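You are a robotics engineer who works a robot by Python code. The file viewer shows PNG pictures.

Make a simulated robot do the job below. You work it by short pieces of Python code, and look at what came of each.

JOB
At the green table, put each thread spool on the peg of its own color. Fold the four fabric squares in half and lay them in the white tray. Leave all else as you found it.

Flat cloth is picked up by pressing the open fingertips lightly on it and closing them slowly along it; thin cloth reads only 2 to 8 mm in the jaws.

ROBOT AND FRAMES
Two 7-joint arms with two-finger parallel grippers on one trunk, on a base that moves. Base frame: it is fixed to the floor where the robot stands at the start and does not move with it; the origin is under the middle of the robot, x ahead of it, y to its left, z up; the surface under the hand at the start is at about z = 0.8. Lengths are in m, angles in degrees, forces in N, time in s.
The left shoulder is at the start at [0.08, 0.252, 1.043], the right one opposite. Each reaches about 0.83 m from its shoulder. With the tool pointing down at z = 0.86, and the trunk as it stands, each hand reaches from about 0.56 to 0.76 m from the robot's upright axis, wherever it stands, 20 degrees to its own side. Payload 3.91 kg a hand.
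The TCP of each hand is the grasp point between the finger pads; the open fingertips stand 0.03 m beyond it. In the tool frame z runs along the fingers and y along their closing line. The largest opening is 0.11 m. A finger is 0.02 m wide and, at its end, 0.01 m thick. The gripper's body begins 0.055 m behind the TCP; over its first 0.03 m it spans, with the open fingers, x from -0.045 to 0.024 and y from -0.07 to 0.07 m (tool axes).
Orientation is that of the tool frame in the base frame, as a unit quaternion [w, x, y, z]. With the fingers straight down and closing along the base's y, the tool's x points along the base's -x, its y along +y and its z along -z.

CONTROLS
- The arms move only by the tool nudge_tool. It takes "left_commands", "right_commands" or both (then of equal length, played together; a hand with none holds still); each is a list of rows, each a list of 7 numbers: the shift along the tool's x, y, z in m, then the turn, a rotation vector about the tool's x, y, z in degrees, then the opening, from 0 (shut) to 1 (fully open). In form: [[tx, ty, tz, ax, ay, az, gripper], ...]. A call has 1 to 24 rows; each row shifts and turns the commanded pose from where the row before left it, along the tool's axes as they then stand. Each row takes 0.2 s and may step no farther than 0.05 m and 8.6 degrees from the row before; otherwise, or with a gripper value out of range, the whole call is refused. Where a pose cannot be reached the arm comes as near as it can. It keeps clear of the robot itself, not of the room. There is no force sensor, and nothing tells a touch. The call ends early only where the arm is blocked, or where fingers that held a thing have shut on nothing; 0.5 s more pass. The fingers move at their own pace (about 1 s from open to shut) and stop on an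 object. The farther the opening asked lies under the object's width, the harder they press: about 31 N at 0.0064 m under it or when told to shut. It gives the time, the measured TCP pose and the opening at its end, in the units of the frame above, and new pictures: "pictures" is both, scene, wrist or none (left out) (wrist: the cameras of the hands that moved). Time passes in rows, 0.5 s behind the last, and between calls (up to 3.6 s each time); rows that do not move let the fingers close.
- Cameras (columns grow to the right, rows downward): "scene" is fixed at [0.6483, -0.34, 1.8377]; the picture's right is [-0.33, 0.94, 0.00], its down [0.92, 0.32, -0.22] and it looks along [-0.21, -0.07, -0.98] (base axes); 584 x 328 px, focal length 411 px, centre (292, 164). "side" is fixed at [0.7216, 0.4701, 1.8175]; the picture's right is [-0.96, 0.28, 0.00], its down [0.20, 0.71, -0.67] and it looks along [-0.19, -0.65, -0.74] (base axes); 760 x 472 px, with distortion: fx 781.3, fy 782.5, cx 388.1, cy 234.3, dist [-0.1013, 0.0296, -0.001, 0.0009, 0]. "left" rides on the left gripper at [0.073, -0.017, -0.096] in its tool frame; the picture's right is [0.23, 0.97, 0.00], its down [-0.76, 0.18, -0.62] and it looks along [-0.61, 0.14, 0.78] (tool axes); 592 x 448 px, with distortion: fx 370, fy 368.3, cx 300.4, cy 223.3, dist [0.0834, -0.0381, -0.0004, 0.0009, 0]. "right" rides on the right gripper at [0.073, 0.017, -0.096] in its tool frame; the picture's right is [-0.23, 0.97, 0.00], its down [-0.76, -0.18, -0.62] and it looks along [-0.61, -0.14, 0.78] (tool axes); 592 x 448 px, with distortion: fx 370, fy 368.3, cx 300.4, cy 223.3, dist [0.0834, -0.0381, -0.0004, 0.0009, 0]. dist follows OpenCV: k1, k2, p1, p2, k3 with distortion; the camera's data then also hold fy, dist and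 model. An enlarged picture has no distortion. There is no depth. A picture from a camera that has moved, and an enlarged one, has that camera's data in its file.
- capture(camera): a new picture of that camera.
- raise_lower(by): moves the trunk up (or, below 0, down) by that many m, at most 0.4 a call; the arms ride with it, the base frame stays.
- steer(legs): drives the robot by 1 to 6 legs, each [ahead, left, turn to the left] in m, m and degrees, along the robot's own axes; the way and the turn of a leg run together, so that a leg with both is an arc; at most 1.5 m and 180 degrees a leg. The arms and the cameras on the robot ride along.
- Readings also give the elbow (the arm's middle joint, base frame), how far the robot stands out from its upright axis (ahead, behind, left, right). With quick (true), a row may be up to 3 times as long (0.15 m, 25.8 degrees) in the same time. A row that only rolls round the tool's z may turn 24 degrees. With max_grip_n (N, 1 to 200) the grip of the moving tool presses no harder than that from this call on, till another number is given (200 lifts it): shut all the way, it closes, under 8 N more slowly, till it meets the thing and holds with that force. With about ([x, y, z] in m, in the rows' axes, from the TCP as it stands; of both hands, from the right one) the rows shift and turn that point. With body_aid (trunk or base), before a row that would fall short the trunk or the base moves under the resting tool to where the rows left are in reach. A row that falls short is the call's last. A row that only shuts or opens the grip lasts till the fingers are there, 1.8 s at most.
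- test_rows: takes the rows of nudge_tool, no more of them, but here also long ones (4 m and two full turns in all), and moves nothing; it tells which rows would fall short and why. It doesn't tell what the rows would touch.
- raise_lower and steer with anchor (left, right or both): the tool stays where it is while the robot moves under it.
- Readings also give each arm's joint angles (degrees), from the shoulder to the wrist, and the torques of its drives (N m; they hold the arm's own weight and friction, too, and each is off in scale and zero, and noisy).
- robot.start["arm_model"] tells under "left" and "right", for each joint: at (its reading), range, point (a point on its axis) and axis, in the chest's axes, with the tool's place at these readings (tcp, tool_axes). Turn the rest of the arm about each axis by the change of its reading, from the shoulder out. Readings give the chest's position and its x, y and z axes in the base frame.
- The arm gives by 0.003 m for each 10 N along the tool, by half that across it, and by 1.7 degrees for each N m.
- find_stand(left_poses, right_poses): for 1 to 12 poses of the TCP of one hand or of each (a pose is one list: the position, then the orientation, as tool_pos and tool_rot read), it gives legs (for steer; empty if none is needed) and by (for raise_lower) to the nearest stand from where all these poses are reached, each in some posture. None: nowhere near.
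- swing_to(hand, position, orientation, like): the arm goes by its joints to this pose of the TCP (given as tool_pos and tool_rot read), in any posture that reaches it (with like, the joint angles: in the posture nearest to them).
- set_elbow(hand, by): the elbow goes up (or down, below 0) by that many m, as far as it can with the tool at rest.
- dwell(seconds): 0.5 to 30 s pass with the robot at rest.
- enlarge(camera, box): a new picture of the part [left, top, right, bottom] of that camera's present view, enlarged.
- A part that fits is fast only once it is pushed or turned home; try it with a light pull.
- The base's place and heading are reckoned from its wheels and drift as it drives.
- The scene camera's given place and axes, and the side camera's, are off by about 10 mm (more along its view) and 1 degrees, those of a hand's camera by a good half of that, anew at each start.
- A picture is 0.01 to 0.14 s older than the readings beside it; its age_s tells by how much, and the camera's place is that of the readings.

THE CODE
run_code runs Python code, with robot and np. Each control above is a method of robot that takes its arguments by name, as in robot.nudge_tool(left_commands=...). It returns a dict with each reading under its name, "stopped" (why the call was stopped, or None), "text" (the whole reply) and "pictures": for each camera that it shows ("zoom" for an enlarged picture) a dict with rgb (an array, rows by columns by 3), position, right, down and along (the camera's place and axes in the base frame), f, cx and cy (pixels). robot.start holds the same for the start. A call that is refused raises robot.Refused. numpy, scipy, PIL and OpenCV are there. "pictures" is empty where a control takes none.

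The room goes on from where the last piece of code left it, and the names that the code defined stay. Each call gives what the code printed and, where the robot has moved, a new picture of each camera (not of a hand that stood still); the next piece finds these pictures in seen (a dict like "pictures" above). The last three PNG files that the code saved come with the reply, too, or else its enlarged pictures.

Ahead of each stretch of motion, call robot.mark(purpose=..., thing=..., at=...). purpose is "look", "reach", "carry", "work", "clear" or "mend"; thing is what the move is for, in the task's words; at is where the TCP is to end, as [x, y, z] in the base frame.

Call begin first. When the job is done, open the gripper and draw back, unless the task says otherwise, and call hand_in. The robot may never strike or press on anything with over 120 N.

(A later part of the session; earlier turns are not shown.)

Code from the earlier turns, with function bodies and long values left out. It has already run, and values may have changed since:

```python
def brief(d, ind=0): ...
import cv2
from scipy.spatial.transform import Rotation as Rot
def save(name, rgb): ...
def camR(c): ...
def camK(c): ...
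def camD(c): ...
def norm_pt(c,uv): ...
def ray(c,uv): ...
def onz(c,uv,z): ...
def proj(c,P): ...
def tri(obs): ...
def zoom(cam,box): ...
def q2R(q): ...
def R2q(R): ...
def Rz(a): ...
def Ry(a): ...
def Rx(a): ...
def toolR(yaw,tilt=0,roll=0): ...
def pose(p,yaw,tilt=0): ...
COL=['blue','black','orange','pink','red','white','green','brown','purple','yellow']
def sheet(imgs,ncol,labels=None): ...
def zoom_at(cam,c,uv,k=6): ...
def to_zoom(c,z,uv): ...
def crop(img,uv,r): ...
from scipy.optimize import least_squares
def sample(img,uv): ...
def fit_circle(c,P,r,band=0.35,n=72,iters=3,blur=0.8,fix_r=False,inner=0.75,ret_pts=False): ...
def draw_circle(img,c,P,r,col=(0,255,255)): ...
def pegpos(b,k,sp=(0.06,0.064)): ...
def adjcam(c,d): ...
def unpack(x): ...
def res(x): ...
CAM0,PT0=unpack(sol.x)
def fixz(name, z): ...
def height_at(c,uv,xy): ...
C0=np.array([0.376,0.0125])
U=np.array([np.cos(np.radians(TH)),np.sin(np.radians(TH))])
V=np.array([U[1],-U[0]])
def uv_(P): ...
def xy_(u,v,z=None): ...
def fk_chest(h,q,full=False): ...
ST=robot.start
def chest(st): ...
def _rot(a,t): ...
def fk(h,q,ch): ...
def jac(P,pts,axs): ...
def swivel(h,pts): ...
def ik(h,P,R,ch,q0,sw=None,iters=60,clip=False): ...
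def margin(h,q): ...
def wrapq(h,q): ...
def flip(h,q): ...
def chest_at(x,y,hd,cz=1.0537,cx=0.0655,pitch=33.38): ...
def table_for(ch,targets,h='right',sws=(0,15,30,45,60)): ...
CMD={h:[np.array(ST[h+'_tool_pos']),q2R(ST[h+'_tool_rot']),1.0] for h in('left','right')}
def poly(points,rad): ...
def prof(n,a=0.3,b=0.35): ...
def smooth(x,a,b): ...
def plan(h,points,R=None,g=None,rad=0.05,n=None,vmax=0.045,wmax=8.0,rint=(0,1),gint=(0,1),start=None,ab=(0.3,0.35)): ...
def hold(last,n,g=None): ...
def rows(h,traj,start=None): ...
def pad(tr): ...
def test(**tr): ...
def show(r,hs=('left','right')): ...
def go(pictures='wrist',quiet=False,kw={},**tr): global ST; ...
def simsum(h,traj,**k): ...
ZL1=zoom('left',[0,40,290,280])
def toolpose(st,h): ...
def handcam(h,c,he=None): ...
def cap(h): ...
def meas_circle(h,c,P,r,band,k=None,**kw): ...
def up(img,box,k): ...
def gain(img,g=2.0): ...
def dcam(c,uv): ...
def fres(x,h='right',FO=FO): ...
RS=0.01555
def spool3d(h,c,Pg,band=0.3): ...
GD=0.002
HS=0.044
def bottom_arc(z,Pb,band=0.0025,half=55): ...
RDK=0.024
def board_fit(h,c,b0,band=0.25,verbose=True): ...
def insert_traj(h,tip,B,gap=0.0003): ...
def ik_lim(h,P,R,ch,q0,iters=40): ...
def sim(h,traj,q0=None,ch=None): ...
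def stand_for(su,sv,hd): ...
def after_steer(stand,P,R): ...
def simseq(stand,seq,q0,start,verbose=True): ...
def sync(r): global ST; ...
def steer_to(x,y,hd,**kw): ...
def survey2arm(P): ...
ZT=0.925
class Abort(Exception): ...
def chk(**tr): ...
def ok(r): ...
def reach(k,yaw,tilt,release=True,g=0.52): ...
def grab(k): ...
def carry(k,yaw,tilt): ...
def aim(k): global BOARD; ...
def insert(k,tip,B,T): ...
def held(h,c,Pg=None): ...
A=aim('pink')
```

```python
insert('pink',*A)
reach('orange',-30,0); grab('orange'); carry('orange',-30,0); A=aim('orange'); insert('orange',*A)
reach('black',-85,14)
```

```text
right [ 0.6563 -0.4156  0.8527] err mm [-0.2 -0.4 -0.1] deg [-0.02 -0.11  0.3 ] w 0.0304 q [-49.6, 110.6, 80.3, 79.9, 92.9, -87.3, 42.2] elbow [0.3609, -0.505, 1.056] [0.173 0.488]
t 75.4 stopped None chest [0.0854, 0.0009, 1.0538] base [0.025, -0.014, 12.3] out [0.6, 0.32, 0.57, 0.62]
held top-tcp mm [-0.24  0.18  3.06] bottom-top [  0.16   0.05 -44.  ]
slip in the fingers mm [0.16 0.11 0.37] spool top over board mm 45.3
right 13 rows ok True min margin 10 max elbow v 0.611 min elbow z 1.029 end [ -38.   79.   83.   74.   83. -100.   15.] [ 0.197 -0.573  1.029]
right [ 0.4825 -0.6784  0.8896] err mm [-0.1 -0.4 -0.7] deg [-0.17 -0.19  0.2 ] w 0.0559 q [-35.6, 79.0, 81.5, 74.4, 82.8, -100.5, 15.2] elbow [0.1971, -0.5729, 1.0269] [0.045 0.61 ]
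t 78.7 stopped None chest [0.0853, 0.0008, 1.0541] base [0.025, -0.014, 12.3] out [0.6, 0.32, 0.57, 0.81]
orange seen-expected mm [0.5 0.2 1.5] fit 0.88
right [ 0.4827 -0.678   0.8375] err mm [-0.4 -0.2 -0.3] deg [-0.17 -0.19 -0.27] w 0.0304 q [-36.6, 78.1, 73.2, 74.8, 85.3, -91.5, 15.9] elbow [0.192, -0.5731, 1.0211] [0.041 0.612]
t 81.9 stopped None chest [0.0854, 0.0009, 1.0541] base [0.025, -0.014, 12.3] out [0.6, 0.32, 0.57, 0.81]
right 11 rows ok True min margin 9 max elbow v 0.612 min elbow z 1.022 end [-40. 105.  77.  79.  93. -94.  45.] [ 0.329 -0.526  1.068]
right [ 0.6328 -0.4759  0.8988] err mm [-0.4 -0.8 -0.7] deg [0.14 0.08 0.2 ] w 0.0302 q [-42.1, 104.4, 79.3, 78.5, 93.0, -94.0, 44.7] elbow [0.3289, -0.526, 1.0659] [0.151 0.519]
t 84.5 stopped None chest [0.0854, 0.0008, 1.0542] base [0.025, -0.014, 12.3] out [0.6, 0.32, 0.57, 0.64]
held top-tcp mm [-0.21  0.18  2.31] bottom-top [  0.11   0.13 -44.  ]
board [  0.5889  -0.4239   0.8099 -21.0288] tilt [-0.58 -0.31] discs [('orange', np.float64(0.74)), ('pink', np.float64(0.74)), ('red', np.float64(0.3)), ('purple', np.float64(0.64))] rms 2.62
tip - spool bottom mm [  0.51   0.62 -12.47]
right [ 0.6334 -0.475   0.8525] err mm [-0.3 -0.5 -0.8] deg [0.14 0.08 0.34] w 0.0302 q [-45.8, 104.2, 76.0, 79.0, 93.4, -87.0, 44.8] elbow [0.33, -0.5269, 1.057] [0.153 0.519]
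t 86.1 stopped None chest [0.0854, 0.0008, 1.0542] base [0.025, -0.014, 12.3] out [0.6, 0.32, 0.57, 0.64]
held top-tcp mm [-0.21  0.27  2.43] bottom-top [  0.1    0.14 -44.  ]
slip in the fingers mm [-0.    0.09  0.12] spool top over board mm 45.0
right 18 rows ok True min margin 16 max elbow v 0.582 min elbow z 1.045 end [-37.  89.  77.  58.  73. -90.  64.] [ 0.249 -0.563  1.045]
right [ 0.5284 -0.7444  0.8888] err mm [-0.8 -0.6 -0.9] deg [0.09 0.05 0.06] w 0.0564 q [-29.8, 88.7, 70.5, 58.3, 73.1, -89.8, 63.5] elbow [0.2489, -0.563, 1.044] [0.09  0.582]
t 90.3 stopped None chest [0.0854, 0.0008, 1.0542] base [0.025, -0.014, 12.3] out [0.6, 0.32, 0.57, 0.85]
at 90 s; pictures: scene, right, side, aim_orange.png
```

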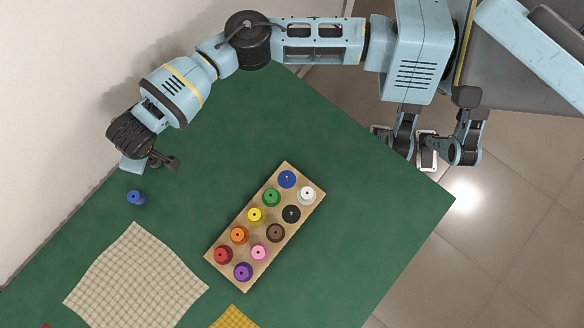

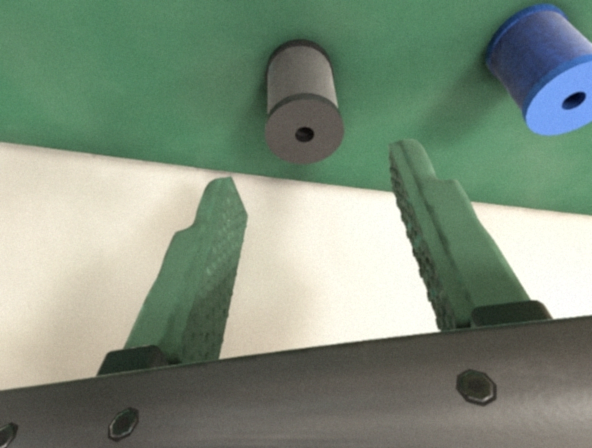

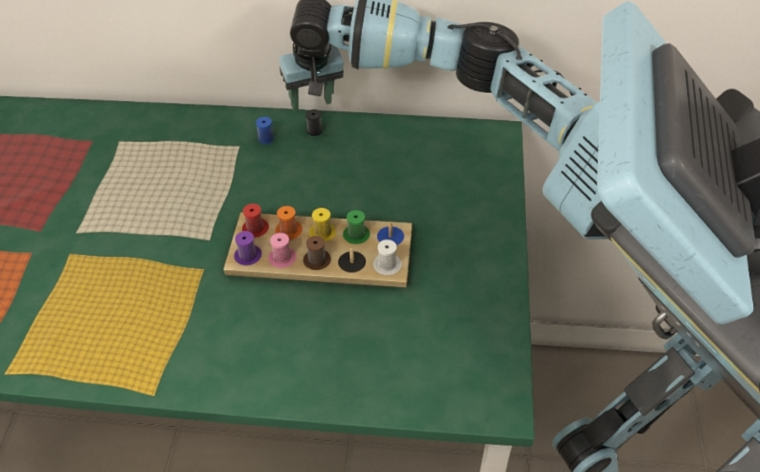

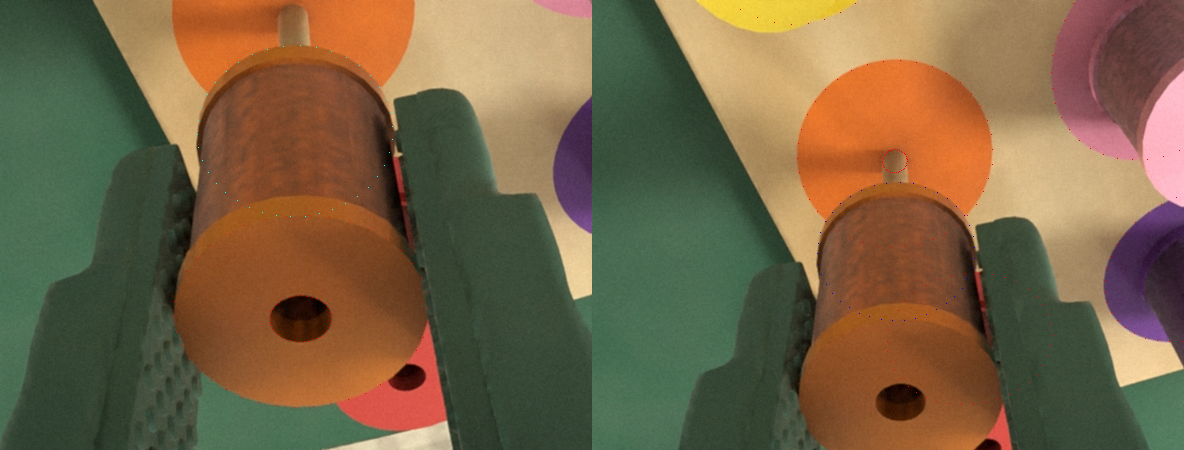

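```python
import inspect
_bf=board_fit
def board_fit(h,c,b0,band=0.25,verbose=True,minfrac=0.42):
    cc=handcam(h,c); cp=np.array(cc['position']); data=[]
    for k in COL:
        P=pegpos(b0,k); uv=proj(cc,P)[0]
        if np.dot(P-cp,cc['along'])<0.05 or not(-10<uv[0]<600 and -15<uv[1]<330): continue
        f=meas_circle(h,c,P,RDK,band,n=96,ret_pts=True)
        if f is None or f['frac']<minfrac or abs(f['r']/RDK-1)>0.04: continue
        E=np.c_[f['E'],np.full(len(f['E']),P[2])]; d=E-cp
        data.append((k,d/np.linalg.norm(d,axis=1,keepdims=True),f))
    def rs(x):
        Rt=Rot.from_rotvec([x[4],x[5],0]).as_matrix(); o=np.array(x[:3]); nrm=Rt[:,2]; r=[]
        for k,d,f in data:
            Pk=o+Rt@(pegpos(x[:4],k)-o); X=cp+d*((o-cp)@nrm/(d@nrm))[:,None]
            r+=list((np.linalg.norm(X-Pk,axis=1)-RDK)/(0.0002*np.linalg.norm(Pk-cp)/0.2)/2)
        return np.r_[r,x[4:6]/0.003,(x[3]-b0[3])/1.0,(x[2]-b0[2])/0.003]
    s=least_squares(rs,np.r_[b0,0,0],loss='soft_l1',x_scale=[1e-3,1e-3,1e-3,.3,.005,.005])
    s=least_squares(rs,s.x,loss='cauchy',x_scale=[1e-3,1e-3,1e-3,.3,.005,.005]); x=s.x
    Rt=Rot.from_rotvec([x[4],x[5],0]).as_matrix()
    pegs={k:x[:3]+Rt@(pegpos(x[:4],k)-x[:3]) for k in COL}
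    if verbose: print('board',x[:4],'tilt',np.degrees(x[4:]).round(2),'discs',[(k,round(float(f['frac']),2)) for k,d,f in data],'rms',round(np.sqrt(np.mean(s.fun**2)),2))
    return x[:4].copy(),pegs,Rt[:,2]
BOARD=np.array([0.5889,-0.4235,0.8105,-21.2])
grab('black'); carry('black',-60,14); A=aim('black')
```

```text
black seen-expected mm [ 0.4 -0.4  2.1] fit 0.88
right [ 0.5281 -0.7441  0.8375] err mm [-0.6 -0.5 -1. ] deg [0.17 0.16 0.21] w 0.0293 q [-33.6, 88.4, 63.7, 58.6, 78.5, -81.1, 65.6] elbow [0.248, -0.563, 1.0382] [0.089 0.583]
t 93.4 stopped None chest [0.0854, 0.0008, 1.0542] base [0.025, -0.014, 12.3] out [0.6, 0.32, 0.57, 0.85]
right 14 rows ok True min margin 12 max elbow v 0.597 min elbow z 1.031 end [-30.  99.  68. 119.  82. -97. 108.] [ 0.297 -0.543  1.068]
STOPPED t: 96.2
left_tool_pos: [0.5182, 0.2996, 1.0804]
left_tool_rot: [0.341, 0.103, 0.934, -0.038]
left_width: 0.11
left_joint angles: [136.5, 52.3, -72.8, 113.3, 84.0, -80.1, 38.4]
left_joint torques: [15.08, -1.77, 7.69, -1.76, -0.43, 0.64, 0.05]
left_elbow: [0.209, 0.537, 1.1029]
right_tool_pos: [0.5431, -0.4024, 0.9215]
right_tool_rot: [0.107, 0.496, 0.859, -0.062]
right_width: 0.0155
right_joint angles: [-27.0, 95.2, 70.0, 116.4, 82.5, -100.5, 101.8]
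right_joint torques: [10.29, 6.06, 6.12, -2.0, -0.09, -0.09, 0.1]
right_elbow: [0.28, -0.5512, 1.0629]
right joints allow a turn about the tool's z of: [70.0, -270.0]
trunk travel left (down, up): [-0.305, 0.21]
robot x, y, heading: [0.025, -0.0141, 12.3]
stands out: [0.6, 0.32, 0.57, 0.65]
chest position: [0.0851, 0.0005, 1.054]
chest axes: [[0.8161, 0.1785, -0.5497], [-0.2134, 0.977, 0.0003], [0.5371, 0.1171, 0.8354]]
stopped in row 12 (right hand): the held thing left the tool; the commanded pose is now the measured one
right [ 0.5431 -0.4024  0.9215] err mm [0. 0. 0.] deg [0. 0. 0.] w 0.0155 q [-27.0, 95.2, 70.0, 116.4, 82.5, -100.5, 101.8] elbow [0.28, -0.5512, 1.0629] [0.115 0.56 ]
t 96.2 stopped stopped in row 12 (right hand): the held thing left the tool; the commanded pose is now the measured one chest [0.0851, 0.0005, 1.054] base [0.025, -0.0141, 12.3] out [0.6, 0.32, 0.57, 0.65]
Traceback (most recent call last):
  File "code34", line 26, in <module>
    grab('black'); carry('black',-60,14); A=aim('black')
                   ~~~~~^^^^^^^^^^^^^^^^
  File "code27", line 32, in carry
    ok(go(right=t,pictures=None))
    ~~^^^^^^^^^^^^^^^^^^^^^^^^^^^
  File "code27", line 8, in ok
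    if r['stopped']: raise Abort(r['stopped'])
                     ^^^^^^^^^^^^^^^^^^^^^^^^^
Abort: stopped in row 12 (right hand): the held thing left the tool; the commanded pose is now the measured one
at 96 s; pictures: scene, right, side, 289_zoom.png
```

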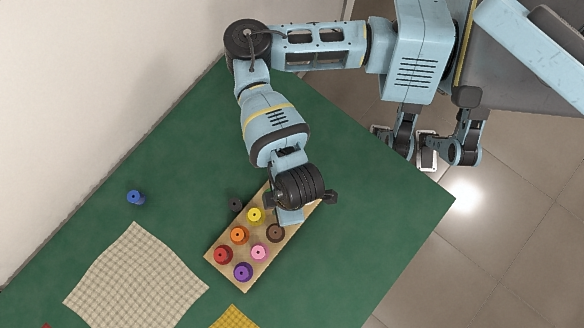

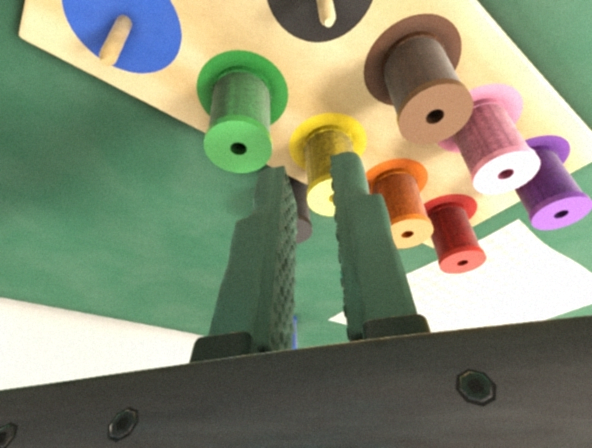

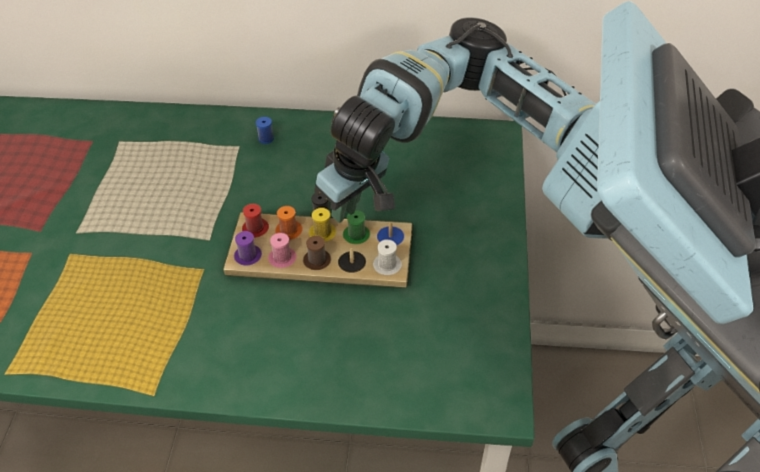

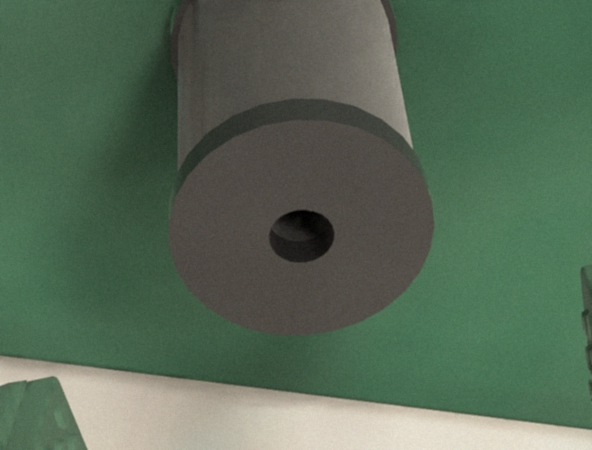

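```python
SC=robot.capture(camera='scene')['pictures']['scene']; SI=robot.capture(camera='side')['pictures']['side']
z1=fixz('scene',zoom_at('scene',SC,(245,210),6)); z2=fixz('side',zoom_at('side',SI,(320,212),6))
save('a.png',sheet([z1['rgb'],z2['rgb']],2))
f=fit_circle(z1,onz(CAM0['scene'],(234,203),0.8441),RS,band=0.3); print(f['P'],f['r'],f['frac'],uv_(f['P']))
g=fit_circle(z1,f['P'],0.00378); print(g['P'],g['r'],g['frac'])
for k in ['red','purple','yellow']:
    zz=fixz('scene',zoom_at('scene',SC,proj(CAM0['scene'],PT0['p_'+k])[0],6)); q=fit_circle(zz,PT0['p_'+k]+[0,0,HS],0.00378,band=0.5); print(k,(q['P']-PT0['p_'+k])*1000,q['frac'])
```

```text
[ 0.5709 -0.5074  0.8441] 0.015651265583698382 0.9444444444444444 [0.3701 0.4139]
[ 0.5707 -0.5077  0.8441] 0.003772816262992015 0.8888888888888888
red [ 0.4278 -0.3419 44.    ] 0.8472222222222222
purple [ 0.3234  0.8441 44.    ] 0.9027777777777778
yellow [-0.0927  0.3962 44.    ] 0.9027777777777778
at 97 s; pictures: a.png
```

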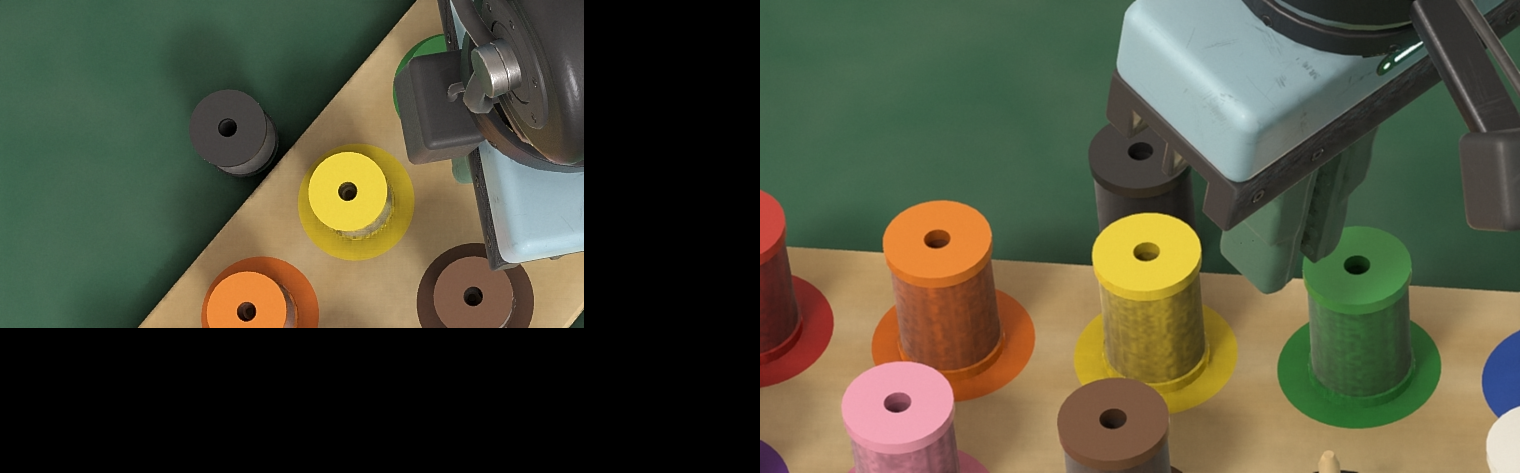

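```python
PT0['s_black_old']=PT0['s_black'].copy(); PT0['s_black']=np.array([0.5708,-0.5075,0.8441])
S=survey2arm(PT0['s_black'])
t=plan('right',[[S[0],S[1],ZT],S+[0,0,0.056]],R=toolR(-108,0),g=0.5,rad=[(0.04,0.025)],rint=(0,0.9),gint=(0,0.7))
simsum('right',t); chk(right=t)
robot.mark(purpose='mend',thing='black thread spool that slipped',at=list(map(float,S-[0,0,GD])))
ok(go(right=t,kw=dict(max_grip_n=24)))
c=cap('right'); f=spool3d('right',c,S); print((f['P3']-S)*1000,f['frac']); 
im=f['z']['rgb'].copy(); draw_circle(im,f['z'],f['P3'],RS,(255,0,0)); draw_circle(im,f['z'],f['P3'],0.00378,(255,0,0)); save('a.png',im)
```

```text
right 12 rows ok True min margin 14 max elbow v 0.572 min elbow z 1.051 end [-29.  92.  69.  91.  91. -96. 123.] [ 0.264 -0.558  1.051]
right [ 0.5679 -0.509   0.894 ] err mm [ 0.5  0.  -0.3] deg [-0.07  0.09  0.02] w 0.0551 q [-26.2, 92.0, 65.5, 90.6, 91.1, -96.0, 122.7] elbow [0.2651, -0.5569, 1.0519] [0.103 0.571]
t 99.5 stopped None chest [0.0853, 0.0009, 1.054] base [0.025, -0.014, 12.3] out [0.6, 0.32, 0.57, 0.66]
[-0.0702  0.4432  0.9812] 0.725
at 100 s; pictures: scene, right, side, a.png
```

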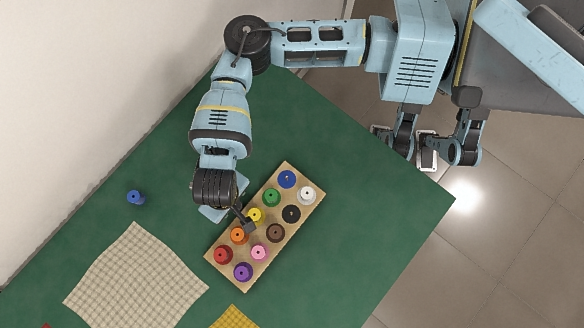

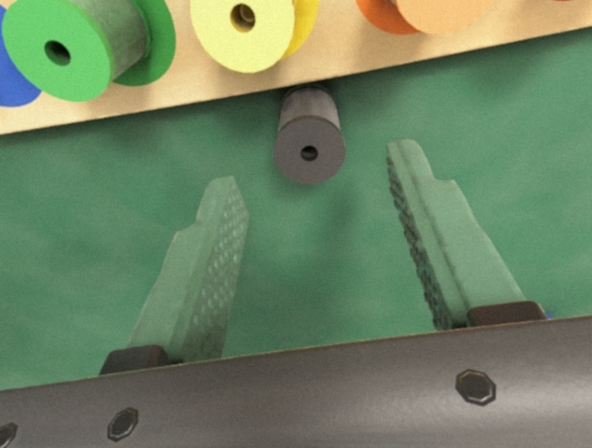

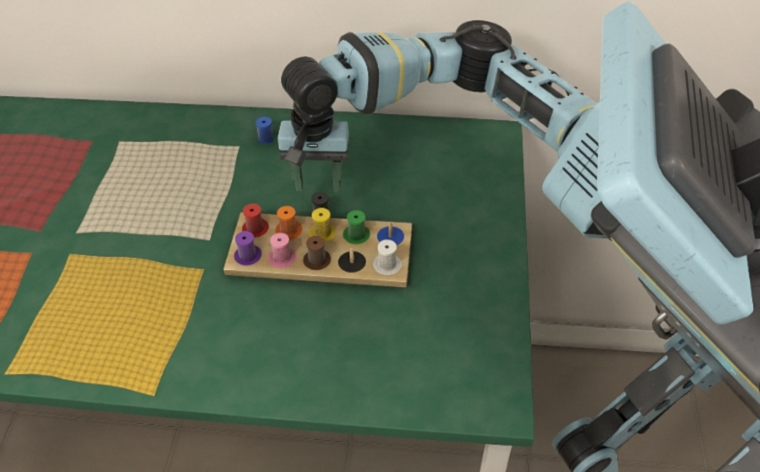

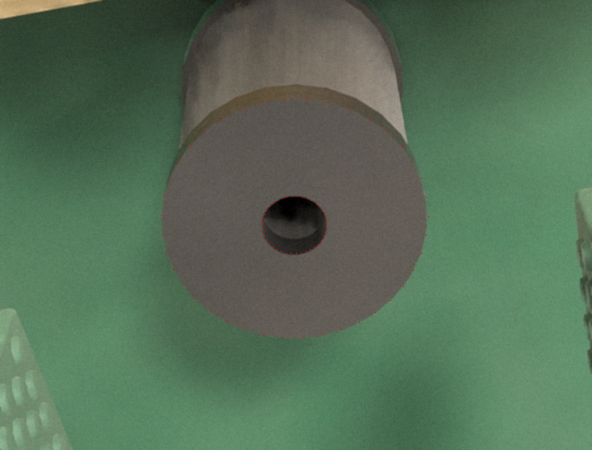

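```python
grab('black'); T_,B_,im=held('right',cap('right')); save('a.png',im)
carry('black',-70,0); A=aim('black')
```

```text
black seen-expected mm [-0.2  0.2  0.6] fit 0.72
right [ 0.5674 -0.5082  0.8366] err mm [ 0.2  0.6 -0.3] deg [-0.04  0.25  0.02] w 0.0297 q [-30.0, 91.6, 59.8, 91.1, 90.7, -86.6, 122.8] elbow [0.264, -0.5579, 1.0449] [0.102 0.572]
t 102.0 stopped None chest [0.0854, 0.0009, 1.054] base [0.025, -0.014, 12.3] out [0.6, 0.32, 0.57, 0.66]
held top-tcp mm [0.38 0.27 2.65] bottom-top [ -0.15  -0.79 -44.  ]
right 12 rows ok True min margin 15 max elbow v 0.573 min elbow z 1.045 end [-26.  97.  65. 111.  95. -93. 110.] [ 0.291 -0.546  1.068]
right [ 0.5446 -0.3715  0.8994] err mm [ 0.1  0.5 -0.1] deg [-0.09  0.07  0.11] w 0.0297 q [-23.6, 97.7, 63.0, 110.9, 96.0, -93.7, 110.0] elbow [0.2908, -0.546, 1.0671] [0.123 0.551]
t 104.8 stopped None chest [0.0859, 0.0011, 1.0507] base [0.025, -0.014, 12.3] out [0.6, 0.32, 0.57, 0.65]
held top-tcp mm [ 0.61 -0.99  1.51] bottom-top [  0.14  -0.04 -44.  ]
board [  0.5885  -0.4236   0.8117 -21.209 ] tilt [-0.65 -0.22] discs [('blue', 0.93), ('black', 0.74), ('pink', 0.59), ('red', 0.58), ('white', 0.62), ('brown', 0.45)] rms 0.45
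tip - spool bottom mm [ -1.37   0.83 -11.99]
at 105 s; pictures: scene, right, side, a.png, aim_black.png
```

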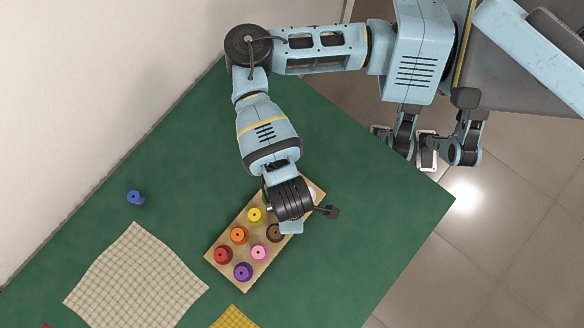

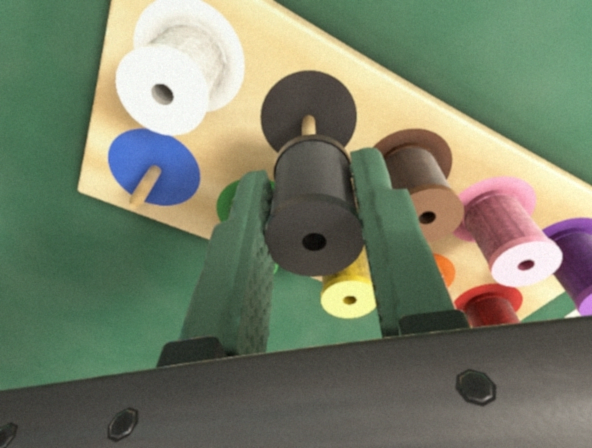

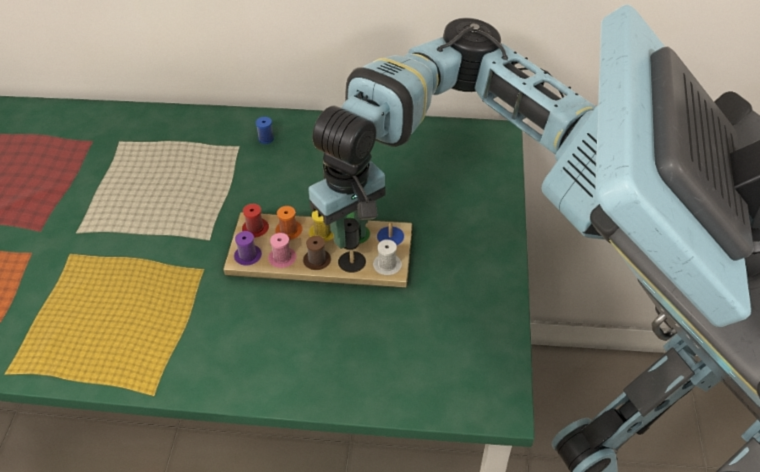

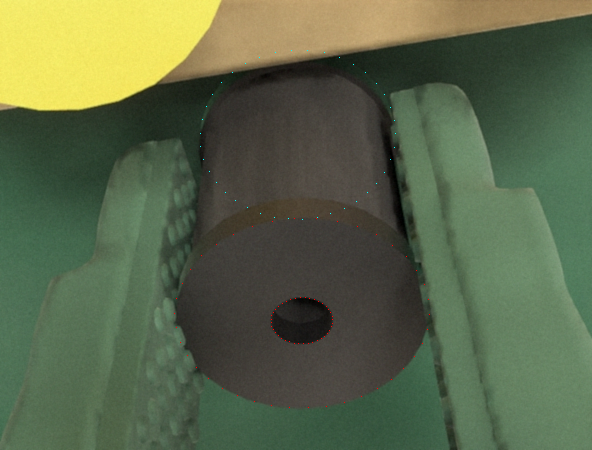

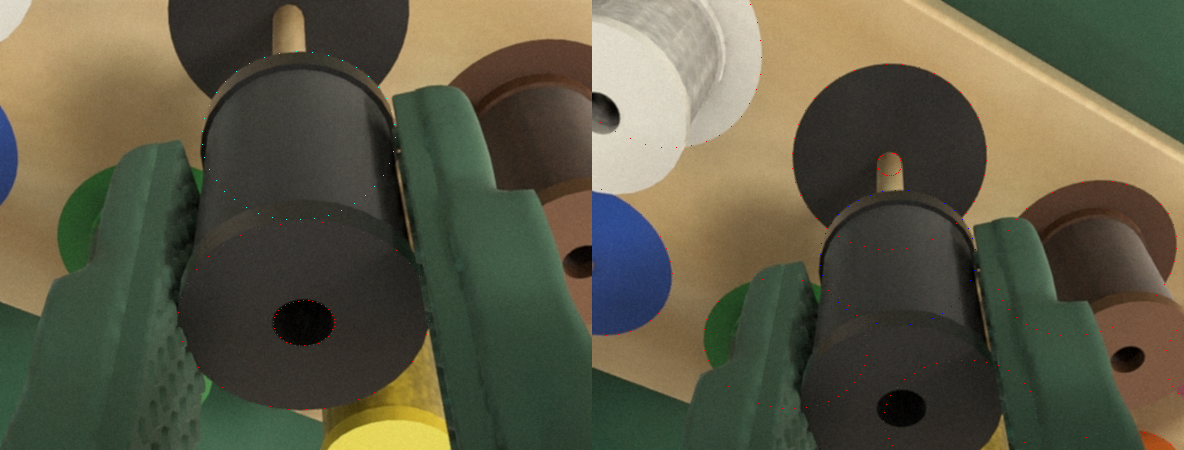

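```python
insert('black',*A)
stn=stand_for(-0.035,0.335,12); print(stn,uv_(stn[:2]))
P1=np.r_[CMD['right'][0][:2],ZT]; q1=sim('right',plan('right',[P1]))[-1][0]
simseq(stn,[('blue',-70,-66,0)],q1,after_steer(stn,P1,CMD['right'][1]))
simseq(stn,[('blue',-50,-50,0)],q1,after_steer(stn,P1,CMD['right'][1]))
```

```text
right [ 0.5435 -0.3705  0.8531] err mm [ 0.3  0.6 -0.7] deg [0.07 0.09 0.2 ] w 0.0297 q [-27.0, 97.3, 58.8, 111.9, 92.6, -86.9, 110.3] elbow [0.2909, -0.547, 1.059] [0.123 0.552]
t 106.4 stopped None chest [0.086, 0.0011, 1.0507] base [0.025, -0.014, 12.3] out [0.6, 0.32, 0.57, 0.65]
held top-tcp mm [ 0.31 -0.01  2.97] bottom-top [  0.36  -0.51 -44.  ]
slip in the fingers mm [-0.3   0.98  1.46] spool top over board mm 44.4
(np.float64(0.08936113240381455), np.float64(-0.05759286813194525), 12) [-0.2417  0.1692]
blue    | ok 1 m 11 dq 13 v0.599 z1.05 [-35  98  57  45 100 -84  44] | ok 1 m  2 dq 16 v0.635 z0.99 [ -23   74   62  141   88 -100  114]
blue    | ok 1 m 11 dq 13 v0.599 z1.05 [-35  98  57  45 100 -84  24] | ok 1 m  2 dq 16 v0.635 z0.99 [ -23   74   62  141   88 -100   98]
at 106 s; pictures: scene, right, side, 332_zoom.png
```

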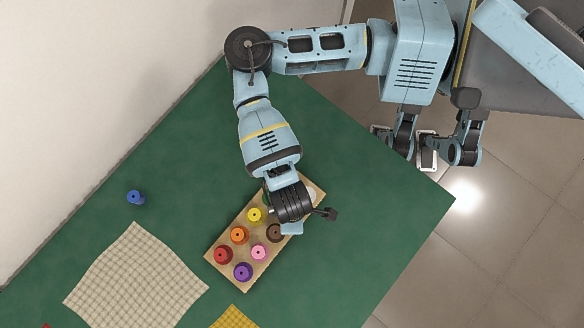

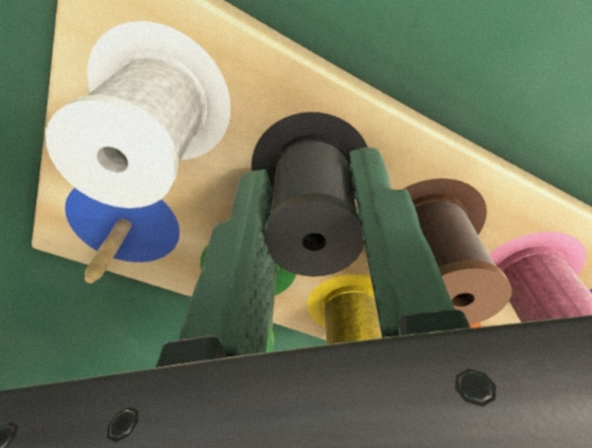

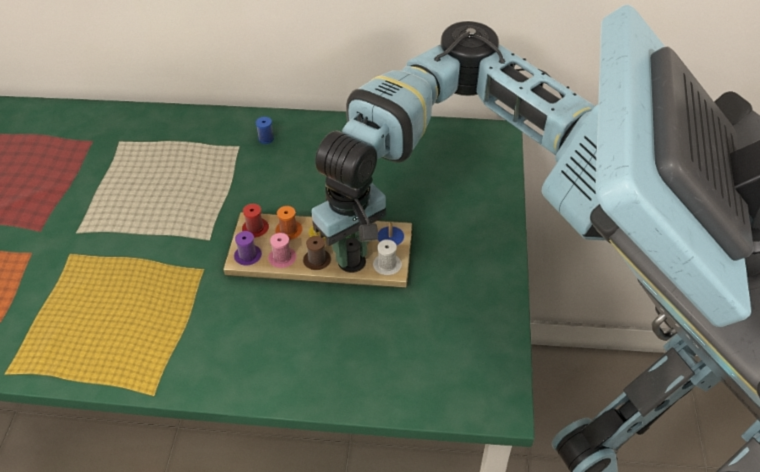

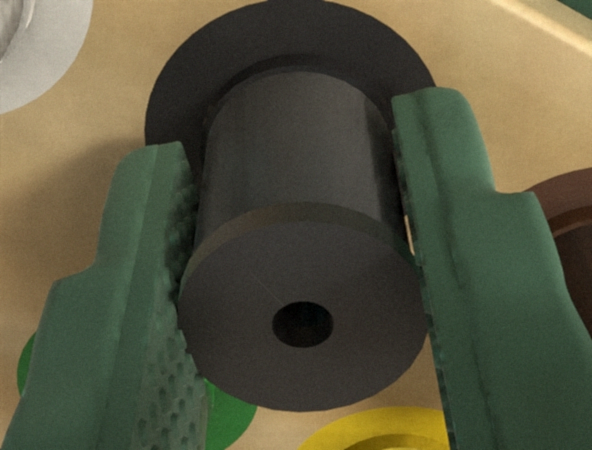

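```python
p0=CMD['right'][0].copy()
robot.mark(purpose='clear',thing='black thread spool',at=[float(p0[0]),float(p0[1]),ZT])
t=hold(CMD['right'],1,g=0.38); t+=plan('right',[[p0[0],p0[1],ZT]],start=t[-1],vmax=0.03)
ok(go(right=t,pictures=None))
S=survey2arm(PT0['s_blue'])
robot.mark(purpose='reach',thing='blue thread spool',at=list(map(float,S)))
r=robot.steer(legs=[steer_to(0.089,-0.058,12.3)]); sync(r); show(r); ok(r)
c=cap('right'); b,pegs,nz=board_fit('right',c,BOARD,band=0.3); print(b-BOARD)
if np.abs(b-BOARD)[:3].max()<0.008: BOARD[:2]=b[:2]
BOARD[2]=0.8107
reach('blue',-70,0,release=False)
```

```text
right [ 0.5435 -0.3712  0.9254] err mm [ 0.3 -0.1  0.4] deg [-0.   -0.    0.11] w 0.0417 q [-19.1, 98.4, 62.3, 110.3, 98.1, -97.0, 110.1] elbow [0.2921, -0.5451, 1.0741] [0.124 0.55 ]
t 108.0 stopped None chest [0.0859, 0.0011, 1.0507] base [0.025, -0.014, 12.3] out [0.6, 0.32, 0.57, 0.64]
left [0.5805 0.2548 1.0804] err mm [0. 0. 0.] deg [0. 0. 0.] w 0.11 q [137.0, 52.2, -72.5, 113.0, 84.3, -80.5, 38.3] elbow [0.2721, 0.492, 1.1011] [-0.271 -0.409]
right [ 0.6052 -0.4166  0.9245] err mm [0. 0. 0.] deg [0. 0. 0.] w 0.0417 q [-19.1, 98.4, 62.3, 110.3, 98.1, -97.0, 110.2] elbow [0.3529, -0.59, 1.074] [0.197 0.57 ]
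t 109.5 stopped None chest [0.1483, -0.0442, 1.0505] base [0.0852, -0.0573, 12.1] out [0.6, 0.32, 0.57, 0.64]
board [  0.5878  -0.4242   0.8113 -21.2865] tilt [-0.41 -0.16] discs [('blue', 0.7), ('orange', 0.6), ('pink', 0.72), ('green', 0.76), ('brown', 0.7), ('purple', 0.67), ('yellow', 0.77)] rms 0.28
[-0.0006 -0.0005 -0.0004 -0.0776]
right 11 rows ok True min margin 12 max elbow v 0.598 min elbow z 1.045 end [-27. 100.  59.  43.  95. -92.  44.] [ 0.363 -0.587  1.066]
right [ 0.6253 -0.7481  0.8902] err mm [-0.8  0.1 -0.4] deg [-0.19  0.13  0.11] w 0.0557 q [-22.7, 100.0, 52.8, 43.5, 96.4, -91.5, 43.9] elbow [0.363, -0.5861, 1.07] [0.205 0.563]
t 112.1 stopped None chest [0.1481, -0.0441, 1.0505] base [0.0854, -0.0575, 12.1] out [0.6, 0.32, 0.57, 0.84]
at 112 s; pictures: scene, right, left, side, 343_zoom.png, 344_zoom.png, 345_zoom.png
```

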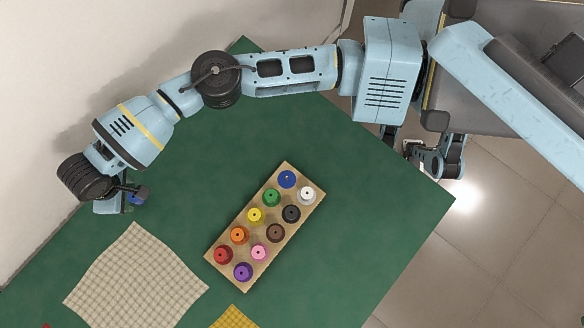

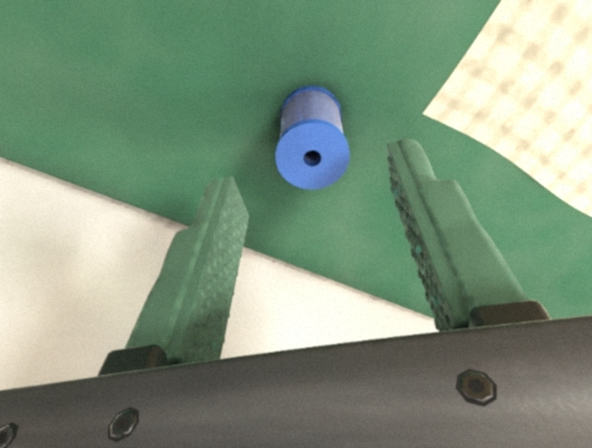

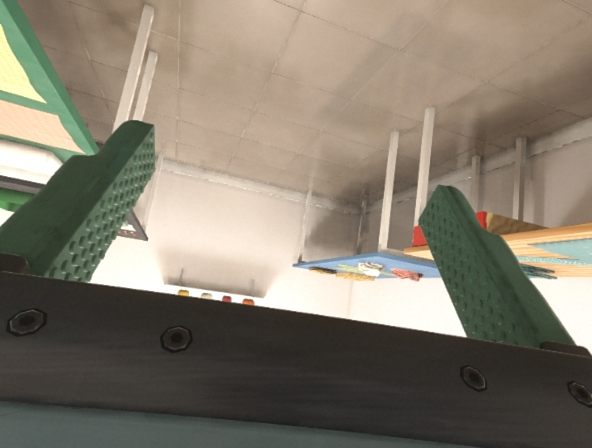

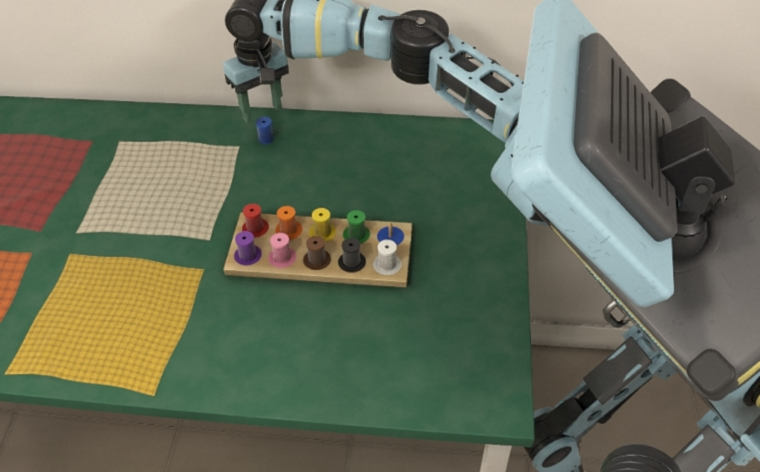

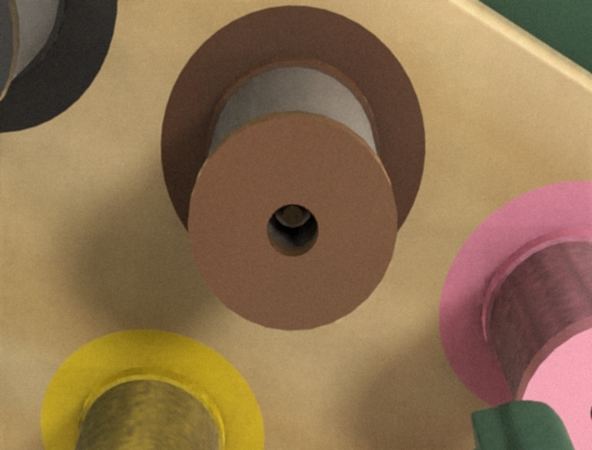

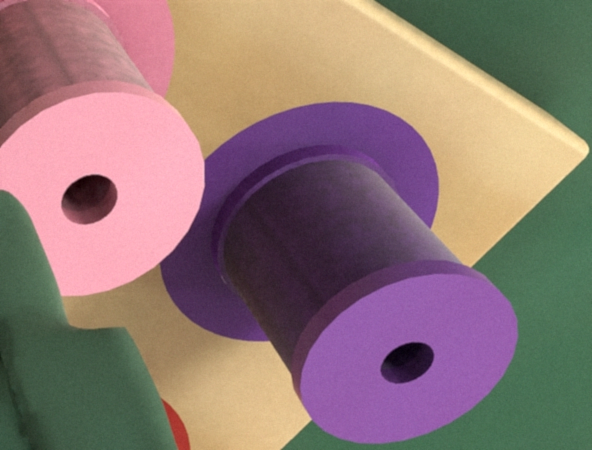

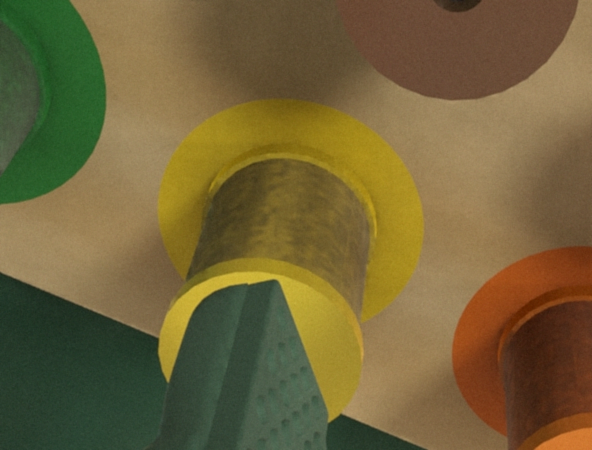

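```python
grab('blue'); carry('blue',-60,0); A=aim('blue')
```

```text
blue seen-expected mm [-0.3 -0.1  1.2] fit 0.84
right [ 0.6253 -0.7478  0.838 ] err mm [-0.5  0.5  0.2] deg [-0.19  0.13  0.2 ] w 0.0297 q [-30.2, 99.6, 50.1, 44.4, 102.8, -83.4, 43.9] elbow [0.3641, -0.5869, 1.0569] [0.206 0.563]
t 114.5 stopped None chest [0.1481, -0.0441, 1.0505] base [0.0854, -0.0575, 12.1] out [0.6, 0.32, 0.57, 0.84]
right 14 rows ok True min margin 2 max elbow v 0.632 min elbow z 0.992 end [ -17.   76.   68.  139.   96. -107.  110.] [ 0.254 -0.616  0.997]
right [ 0.4649 -0.4103  0.8999] err mm [0.5 0.3 0.2] deg [-0.06 -0.1  -0.26] w 0.0297 q [-17.1, 76.0, 68.0, 139.2, 96.6, -107.3, 110.6] elbow [0.2549, -0.6158, 0.9949] [0.115 0.629]
t 117.8 stopped None chest [0.1483, -0.044, 1.049] base [0.0854, -0.0575, 12.1] out [0.6, 0.32, 0.57, 0.65]
held top-tcp mm [ 0.25 -0.09  1.85] bottom-top [  0.53  -0.19 -44.  ]
board [  0.5881  -0.4234   0.8127 -21.271 ] tilt [-0.29 -0.35] discs [('blue', 0.75), ('black', 0.76), ('orange', 0.45), ('green', 0.51), ('yellow', 0.55)] rms 0.47
tip - spool bottom mm [ -1.26   1.1  -11.83]
at 118 s; pictures: scene, right, side, aim_blue.png
```

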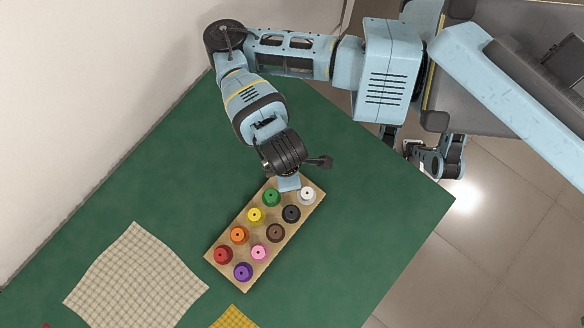

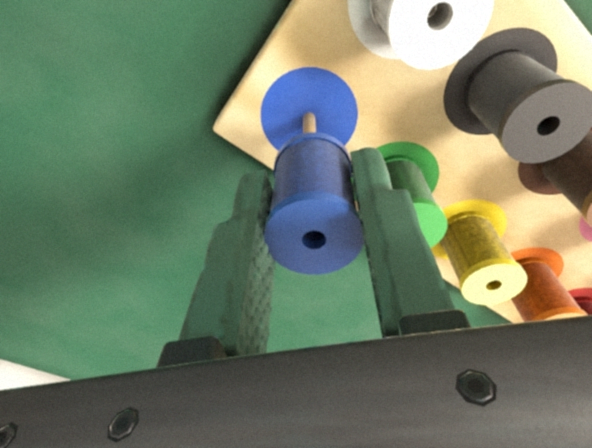

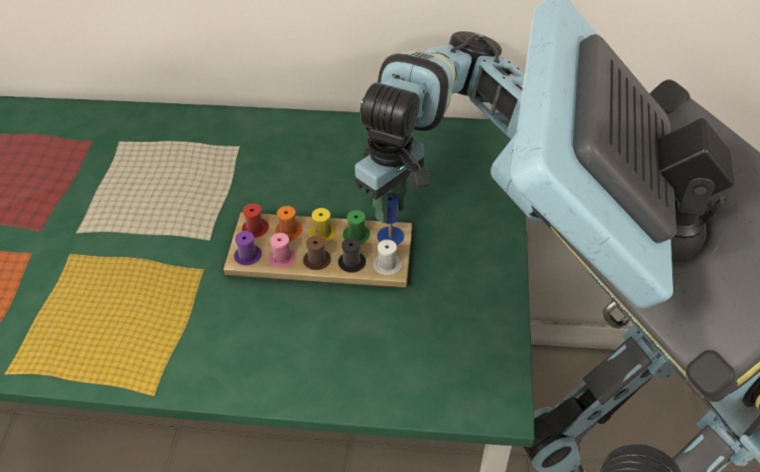

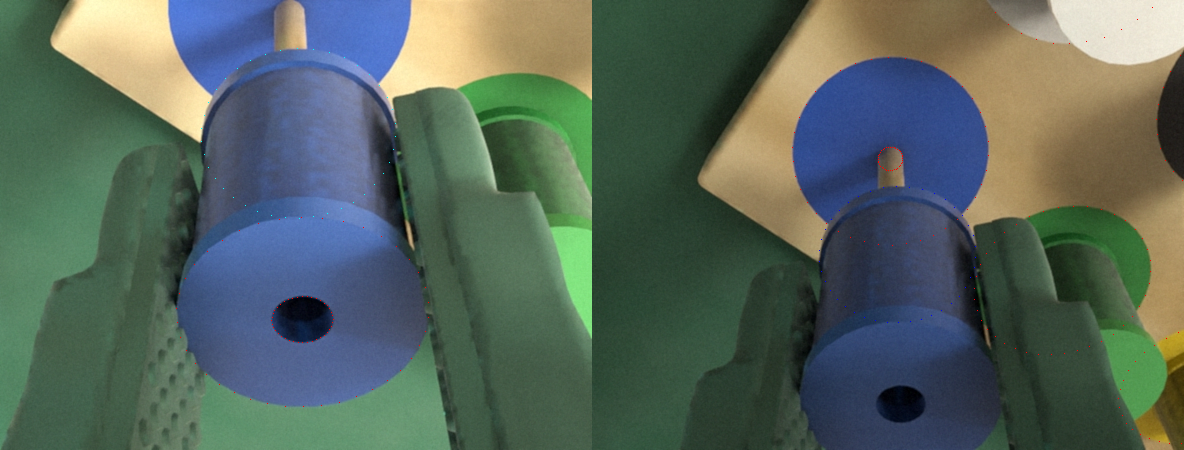

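```python
insert('blue',*A)
SC=robot.capture(camera='scene')['pictures']['scene']; SI=robot.capture(camera='side')['pictures']['side']
def topview(c,u0,u1,v0,v1,z=0.8,res=0.001,frame=None):
    us=np.arange(u1,u0,-res); vs=np.arange(v1,v0,-res)   # as seen from the aisle: left = larger u, up = toward the wall
    uu,vv=np.meshgrid(us,vs); P=np.stack([C0[0]+uu*U[0]+vv*V[0],C0[1]+uu*U[1]+vv*V[1],np.full_like(uu,z)],-1).reshape(-1,3)
    if frame is not None: P=frame(P)
    Pc=(P-np.array(c['position']))@camR(c).T; zc=np.maximum(Pc[:,2],1e-3); x=Pc[:,0]/zc;y=Pc[:,1]/zc; r2=x*x+y*y; k1,k2,p1,p2,k3=camD(c)
    f=1+k1*r2+k2*r2**2+k3*r2**3; xd=x*f+2*p1*x*y+p2*(r2+2*x*x); yd=y*f+p1*(r2+2*y*y)+2*p2*x*y; K=camK(c)
    mx=K[0,0]*xd+K[0,2]; my=K[1,1]*yd+K[1,2]; bad=(Pc[:,2]<0.02)|(r2>1.6); mx[bad]=-9; my[bad]=-9
    return cv2.remap(c['rgb'],mx.reshape(uu.shape).astype(np.float32),my.reshape(uu.shape).astype(np.float32),cv2.INTER_CUBIC)
def grid(im,u0,u1,v0,v1,res=0.001,step=0.1):
    im=im.copy()
    for u in np.arange(np.ceil(u0/step)*step,u1,step):
        x=int(round((u1-u)/res)); cv2.line(im,(x,0),(x,12),(255,255,255),1); cv2.putText(im,'%.2f'%u,(x+2,24),cv2.FONT_HERSHEY_SIMPLEX,0.4,(0,255,255),1)
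        for v in np.arange(np.ceil(v0/step)*step,v1,step): cv2.drawMarker(im,(x,int(round((v1-v)/res))),(0,255,255),cv2.MARKER_CROSS,5,1)
    for v in np.arange(np.ceil(v0/step)*step,v1,step):
        y=int(round((v1-v)/res)); cv2.putText(im,'%.2f'%v,(2,y+4),cv2.FONT_HERSHEY_SIMPLEX,0.4,(0,255,255),1)
    return im
zc=fixz('side',zoom('side',[0,110,280,410]))
bx=(0.4,1.7,-0.05,0.75)
save('a.png',grid(topview(zc,*bx),*bx)); save('b.png',grid(topview(handcam('left',ZL1),*bx),*bx))
```

```text
right [ 0.4628 -0.409   0.8545] err mm [-0.3  0.5  0.3] deg [-0.06 -0.1  -0.26] w 0.0297 q [-20.5, 73.6, 61.3, 140.6, 88.5, -101.1, 109.0] elbow [0.2411, -0.6161, 0.986] [0.102 0.635]
t 119.5 stopped None chest [0.1482, -0.0439, 1.049] base [0.0854, -0.0575, 12.1] out [0.6, 0.32, 0.57, 0.65]
held top-tcp mm [0.29 0.27 1.99] bottom-top [  0.57  -0.26 -44.  ]
slip in the fingers mm [0.03 0.35 0.14] spool top over board mm 43.7
at 119 s; pictures: scene, right, side, a.png, b.png
```

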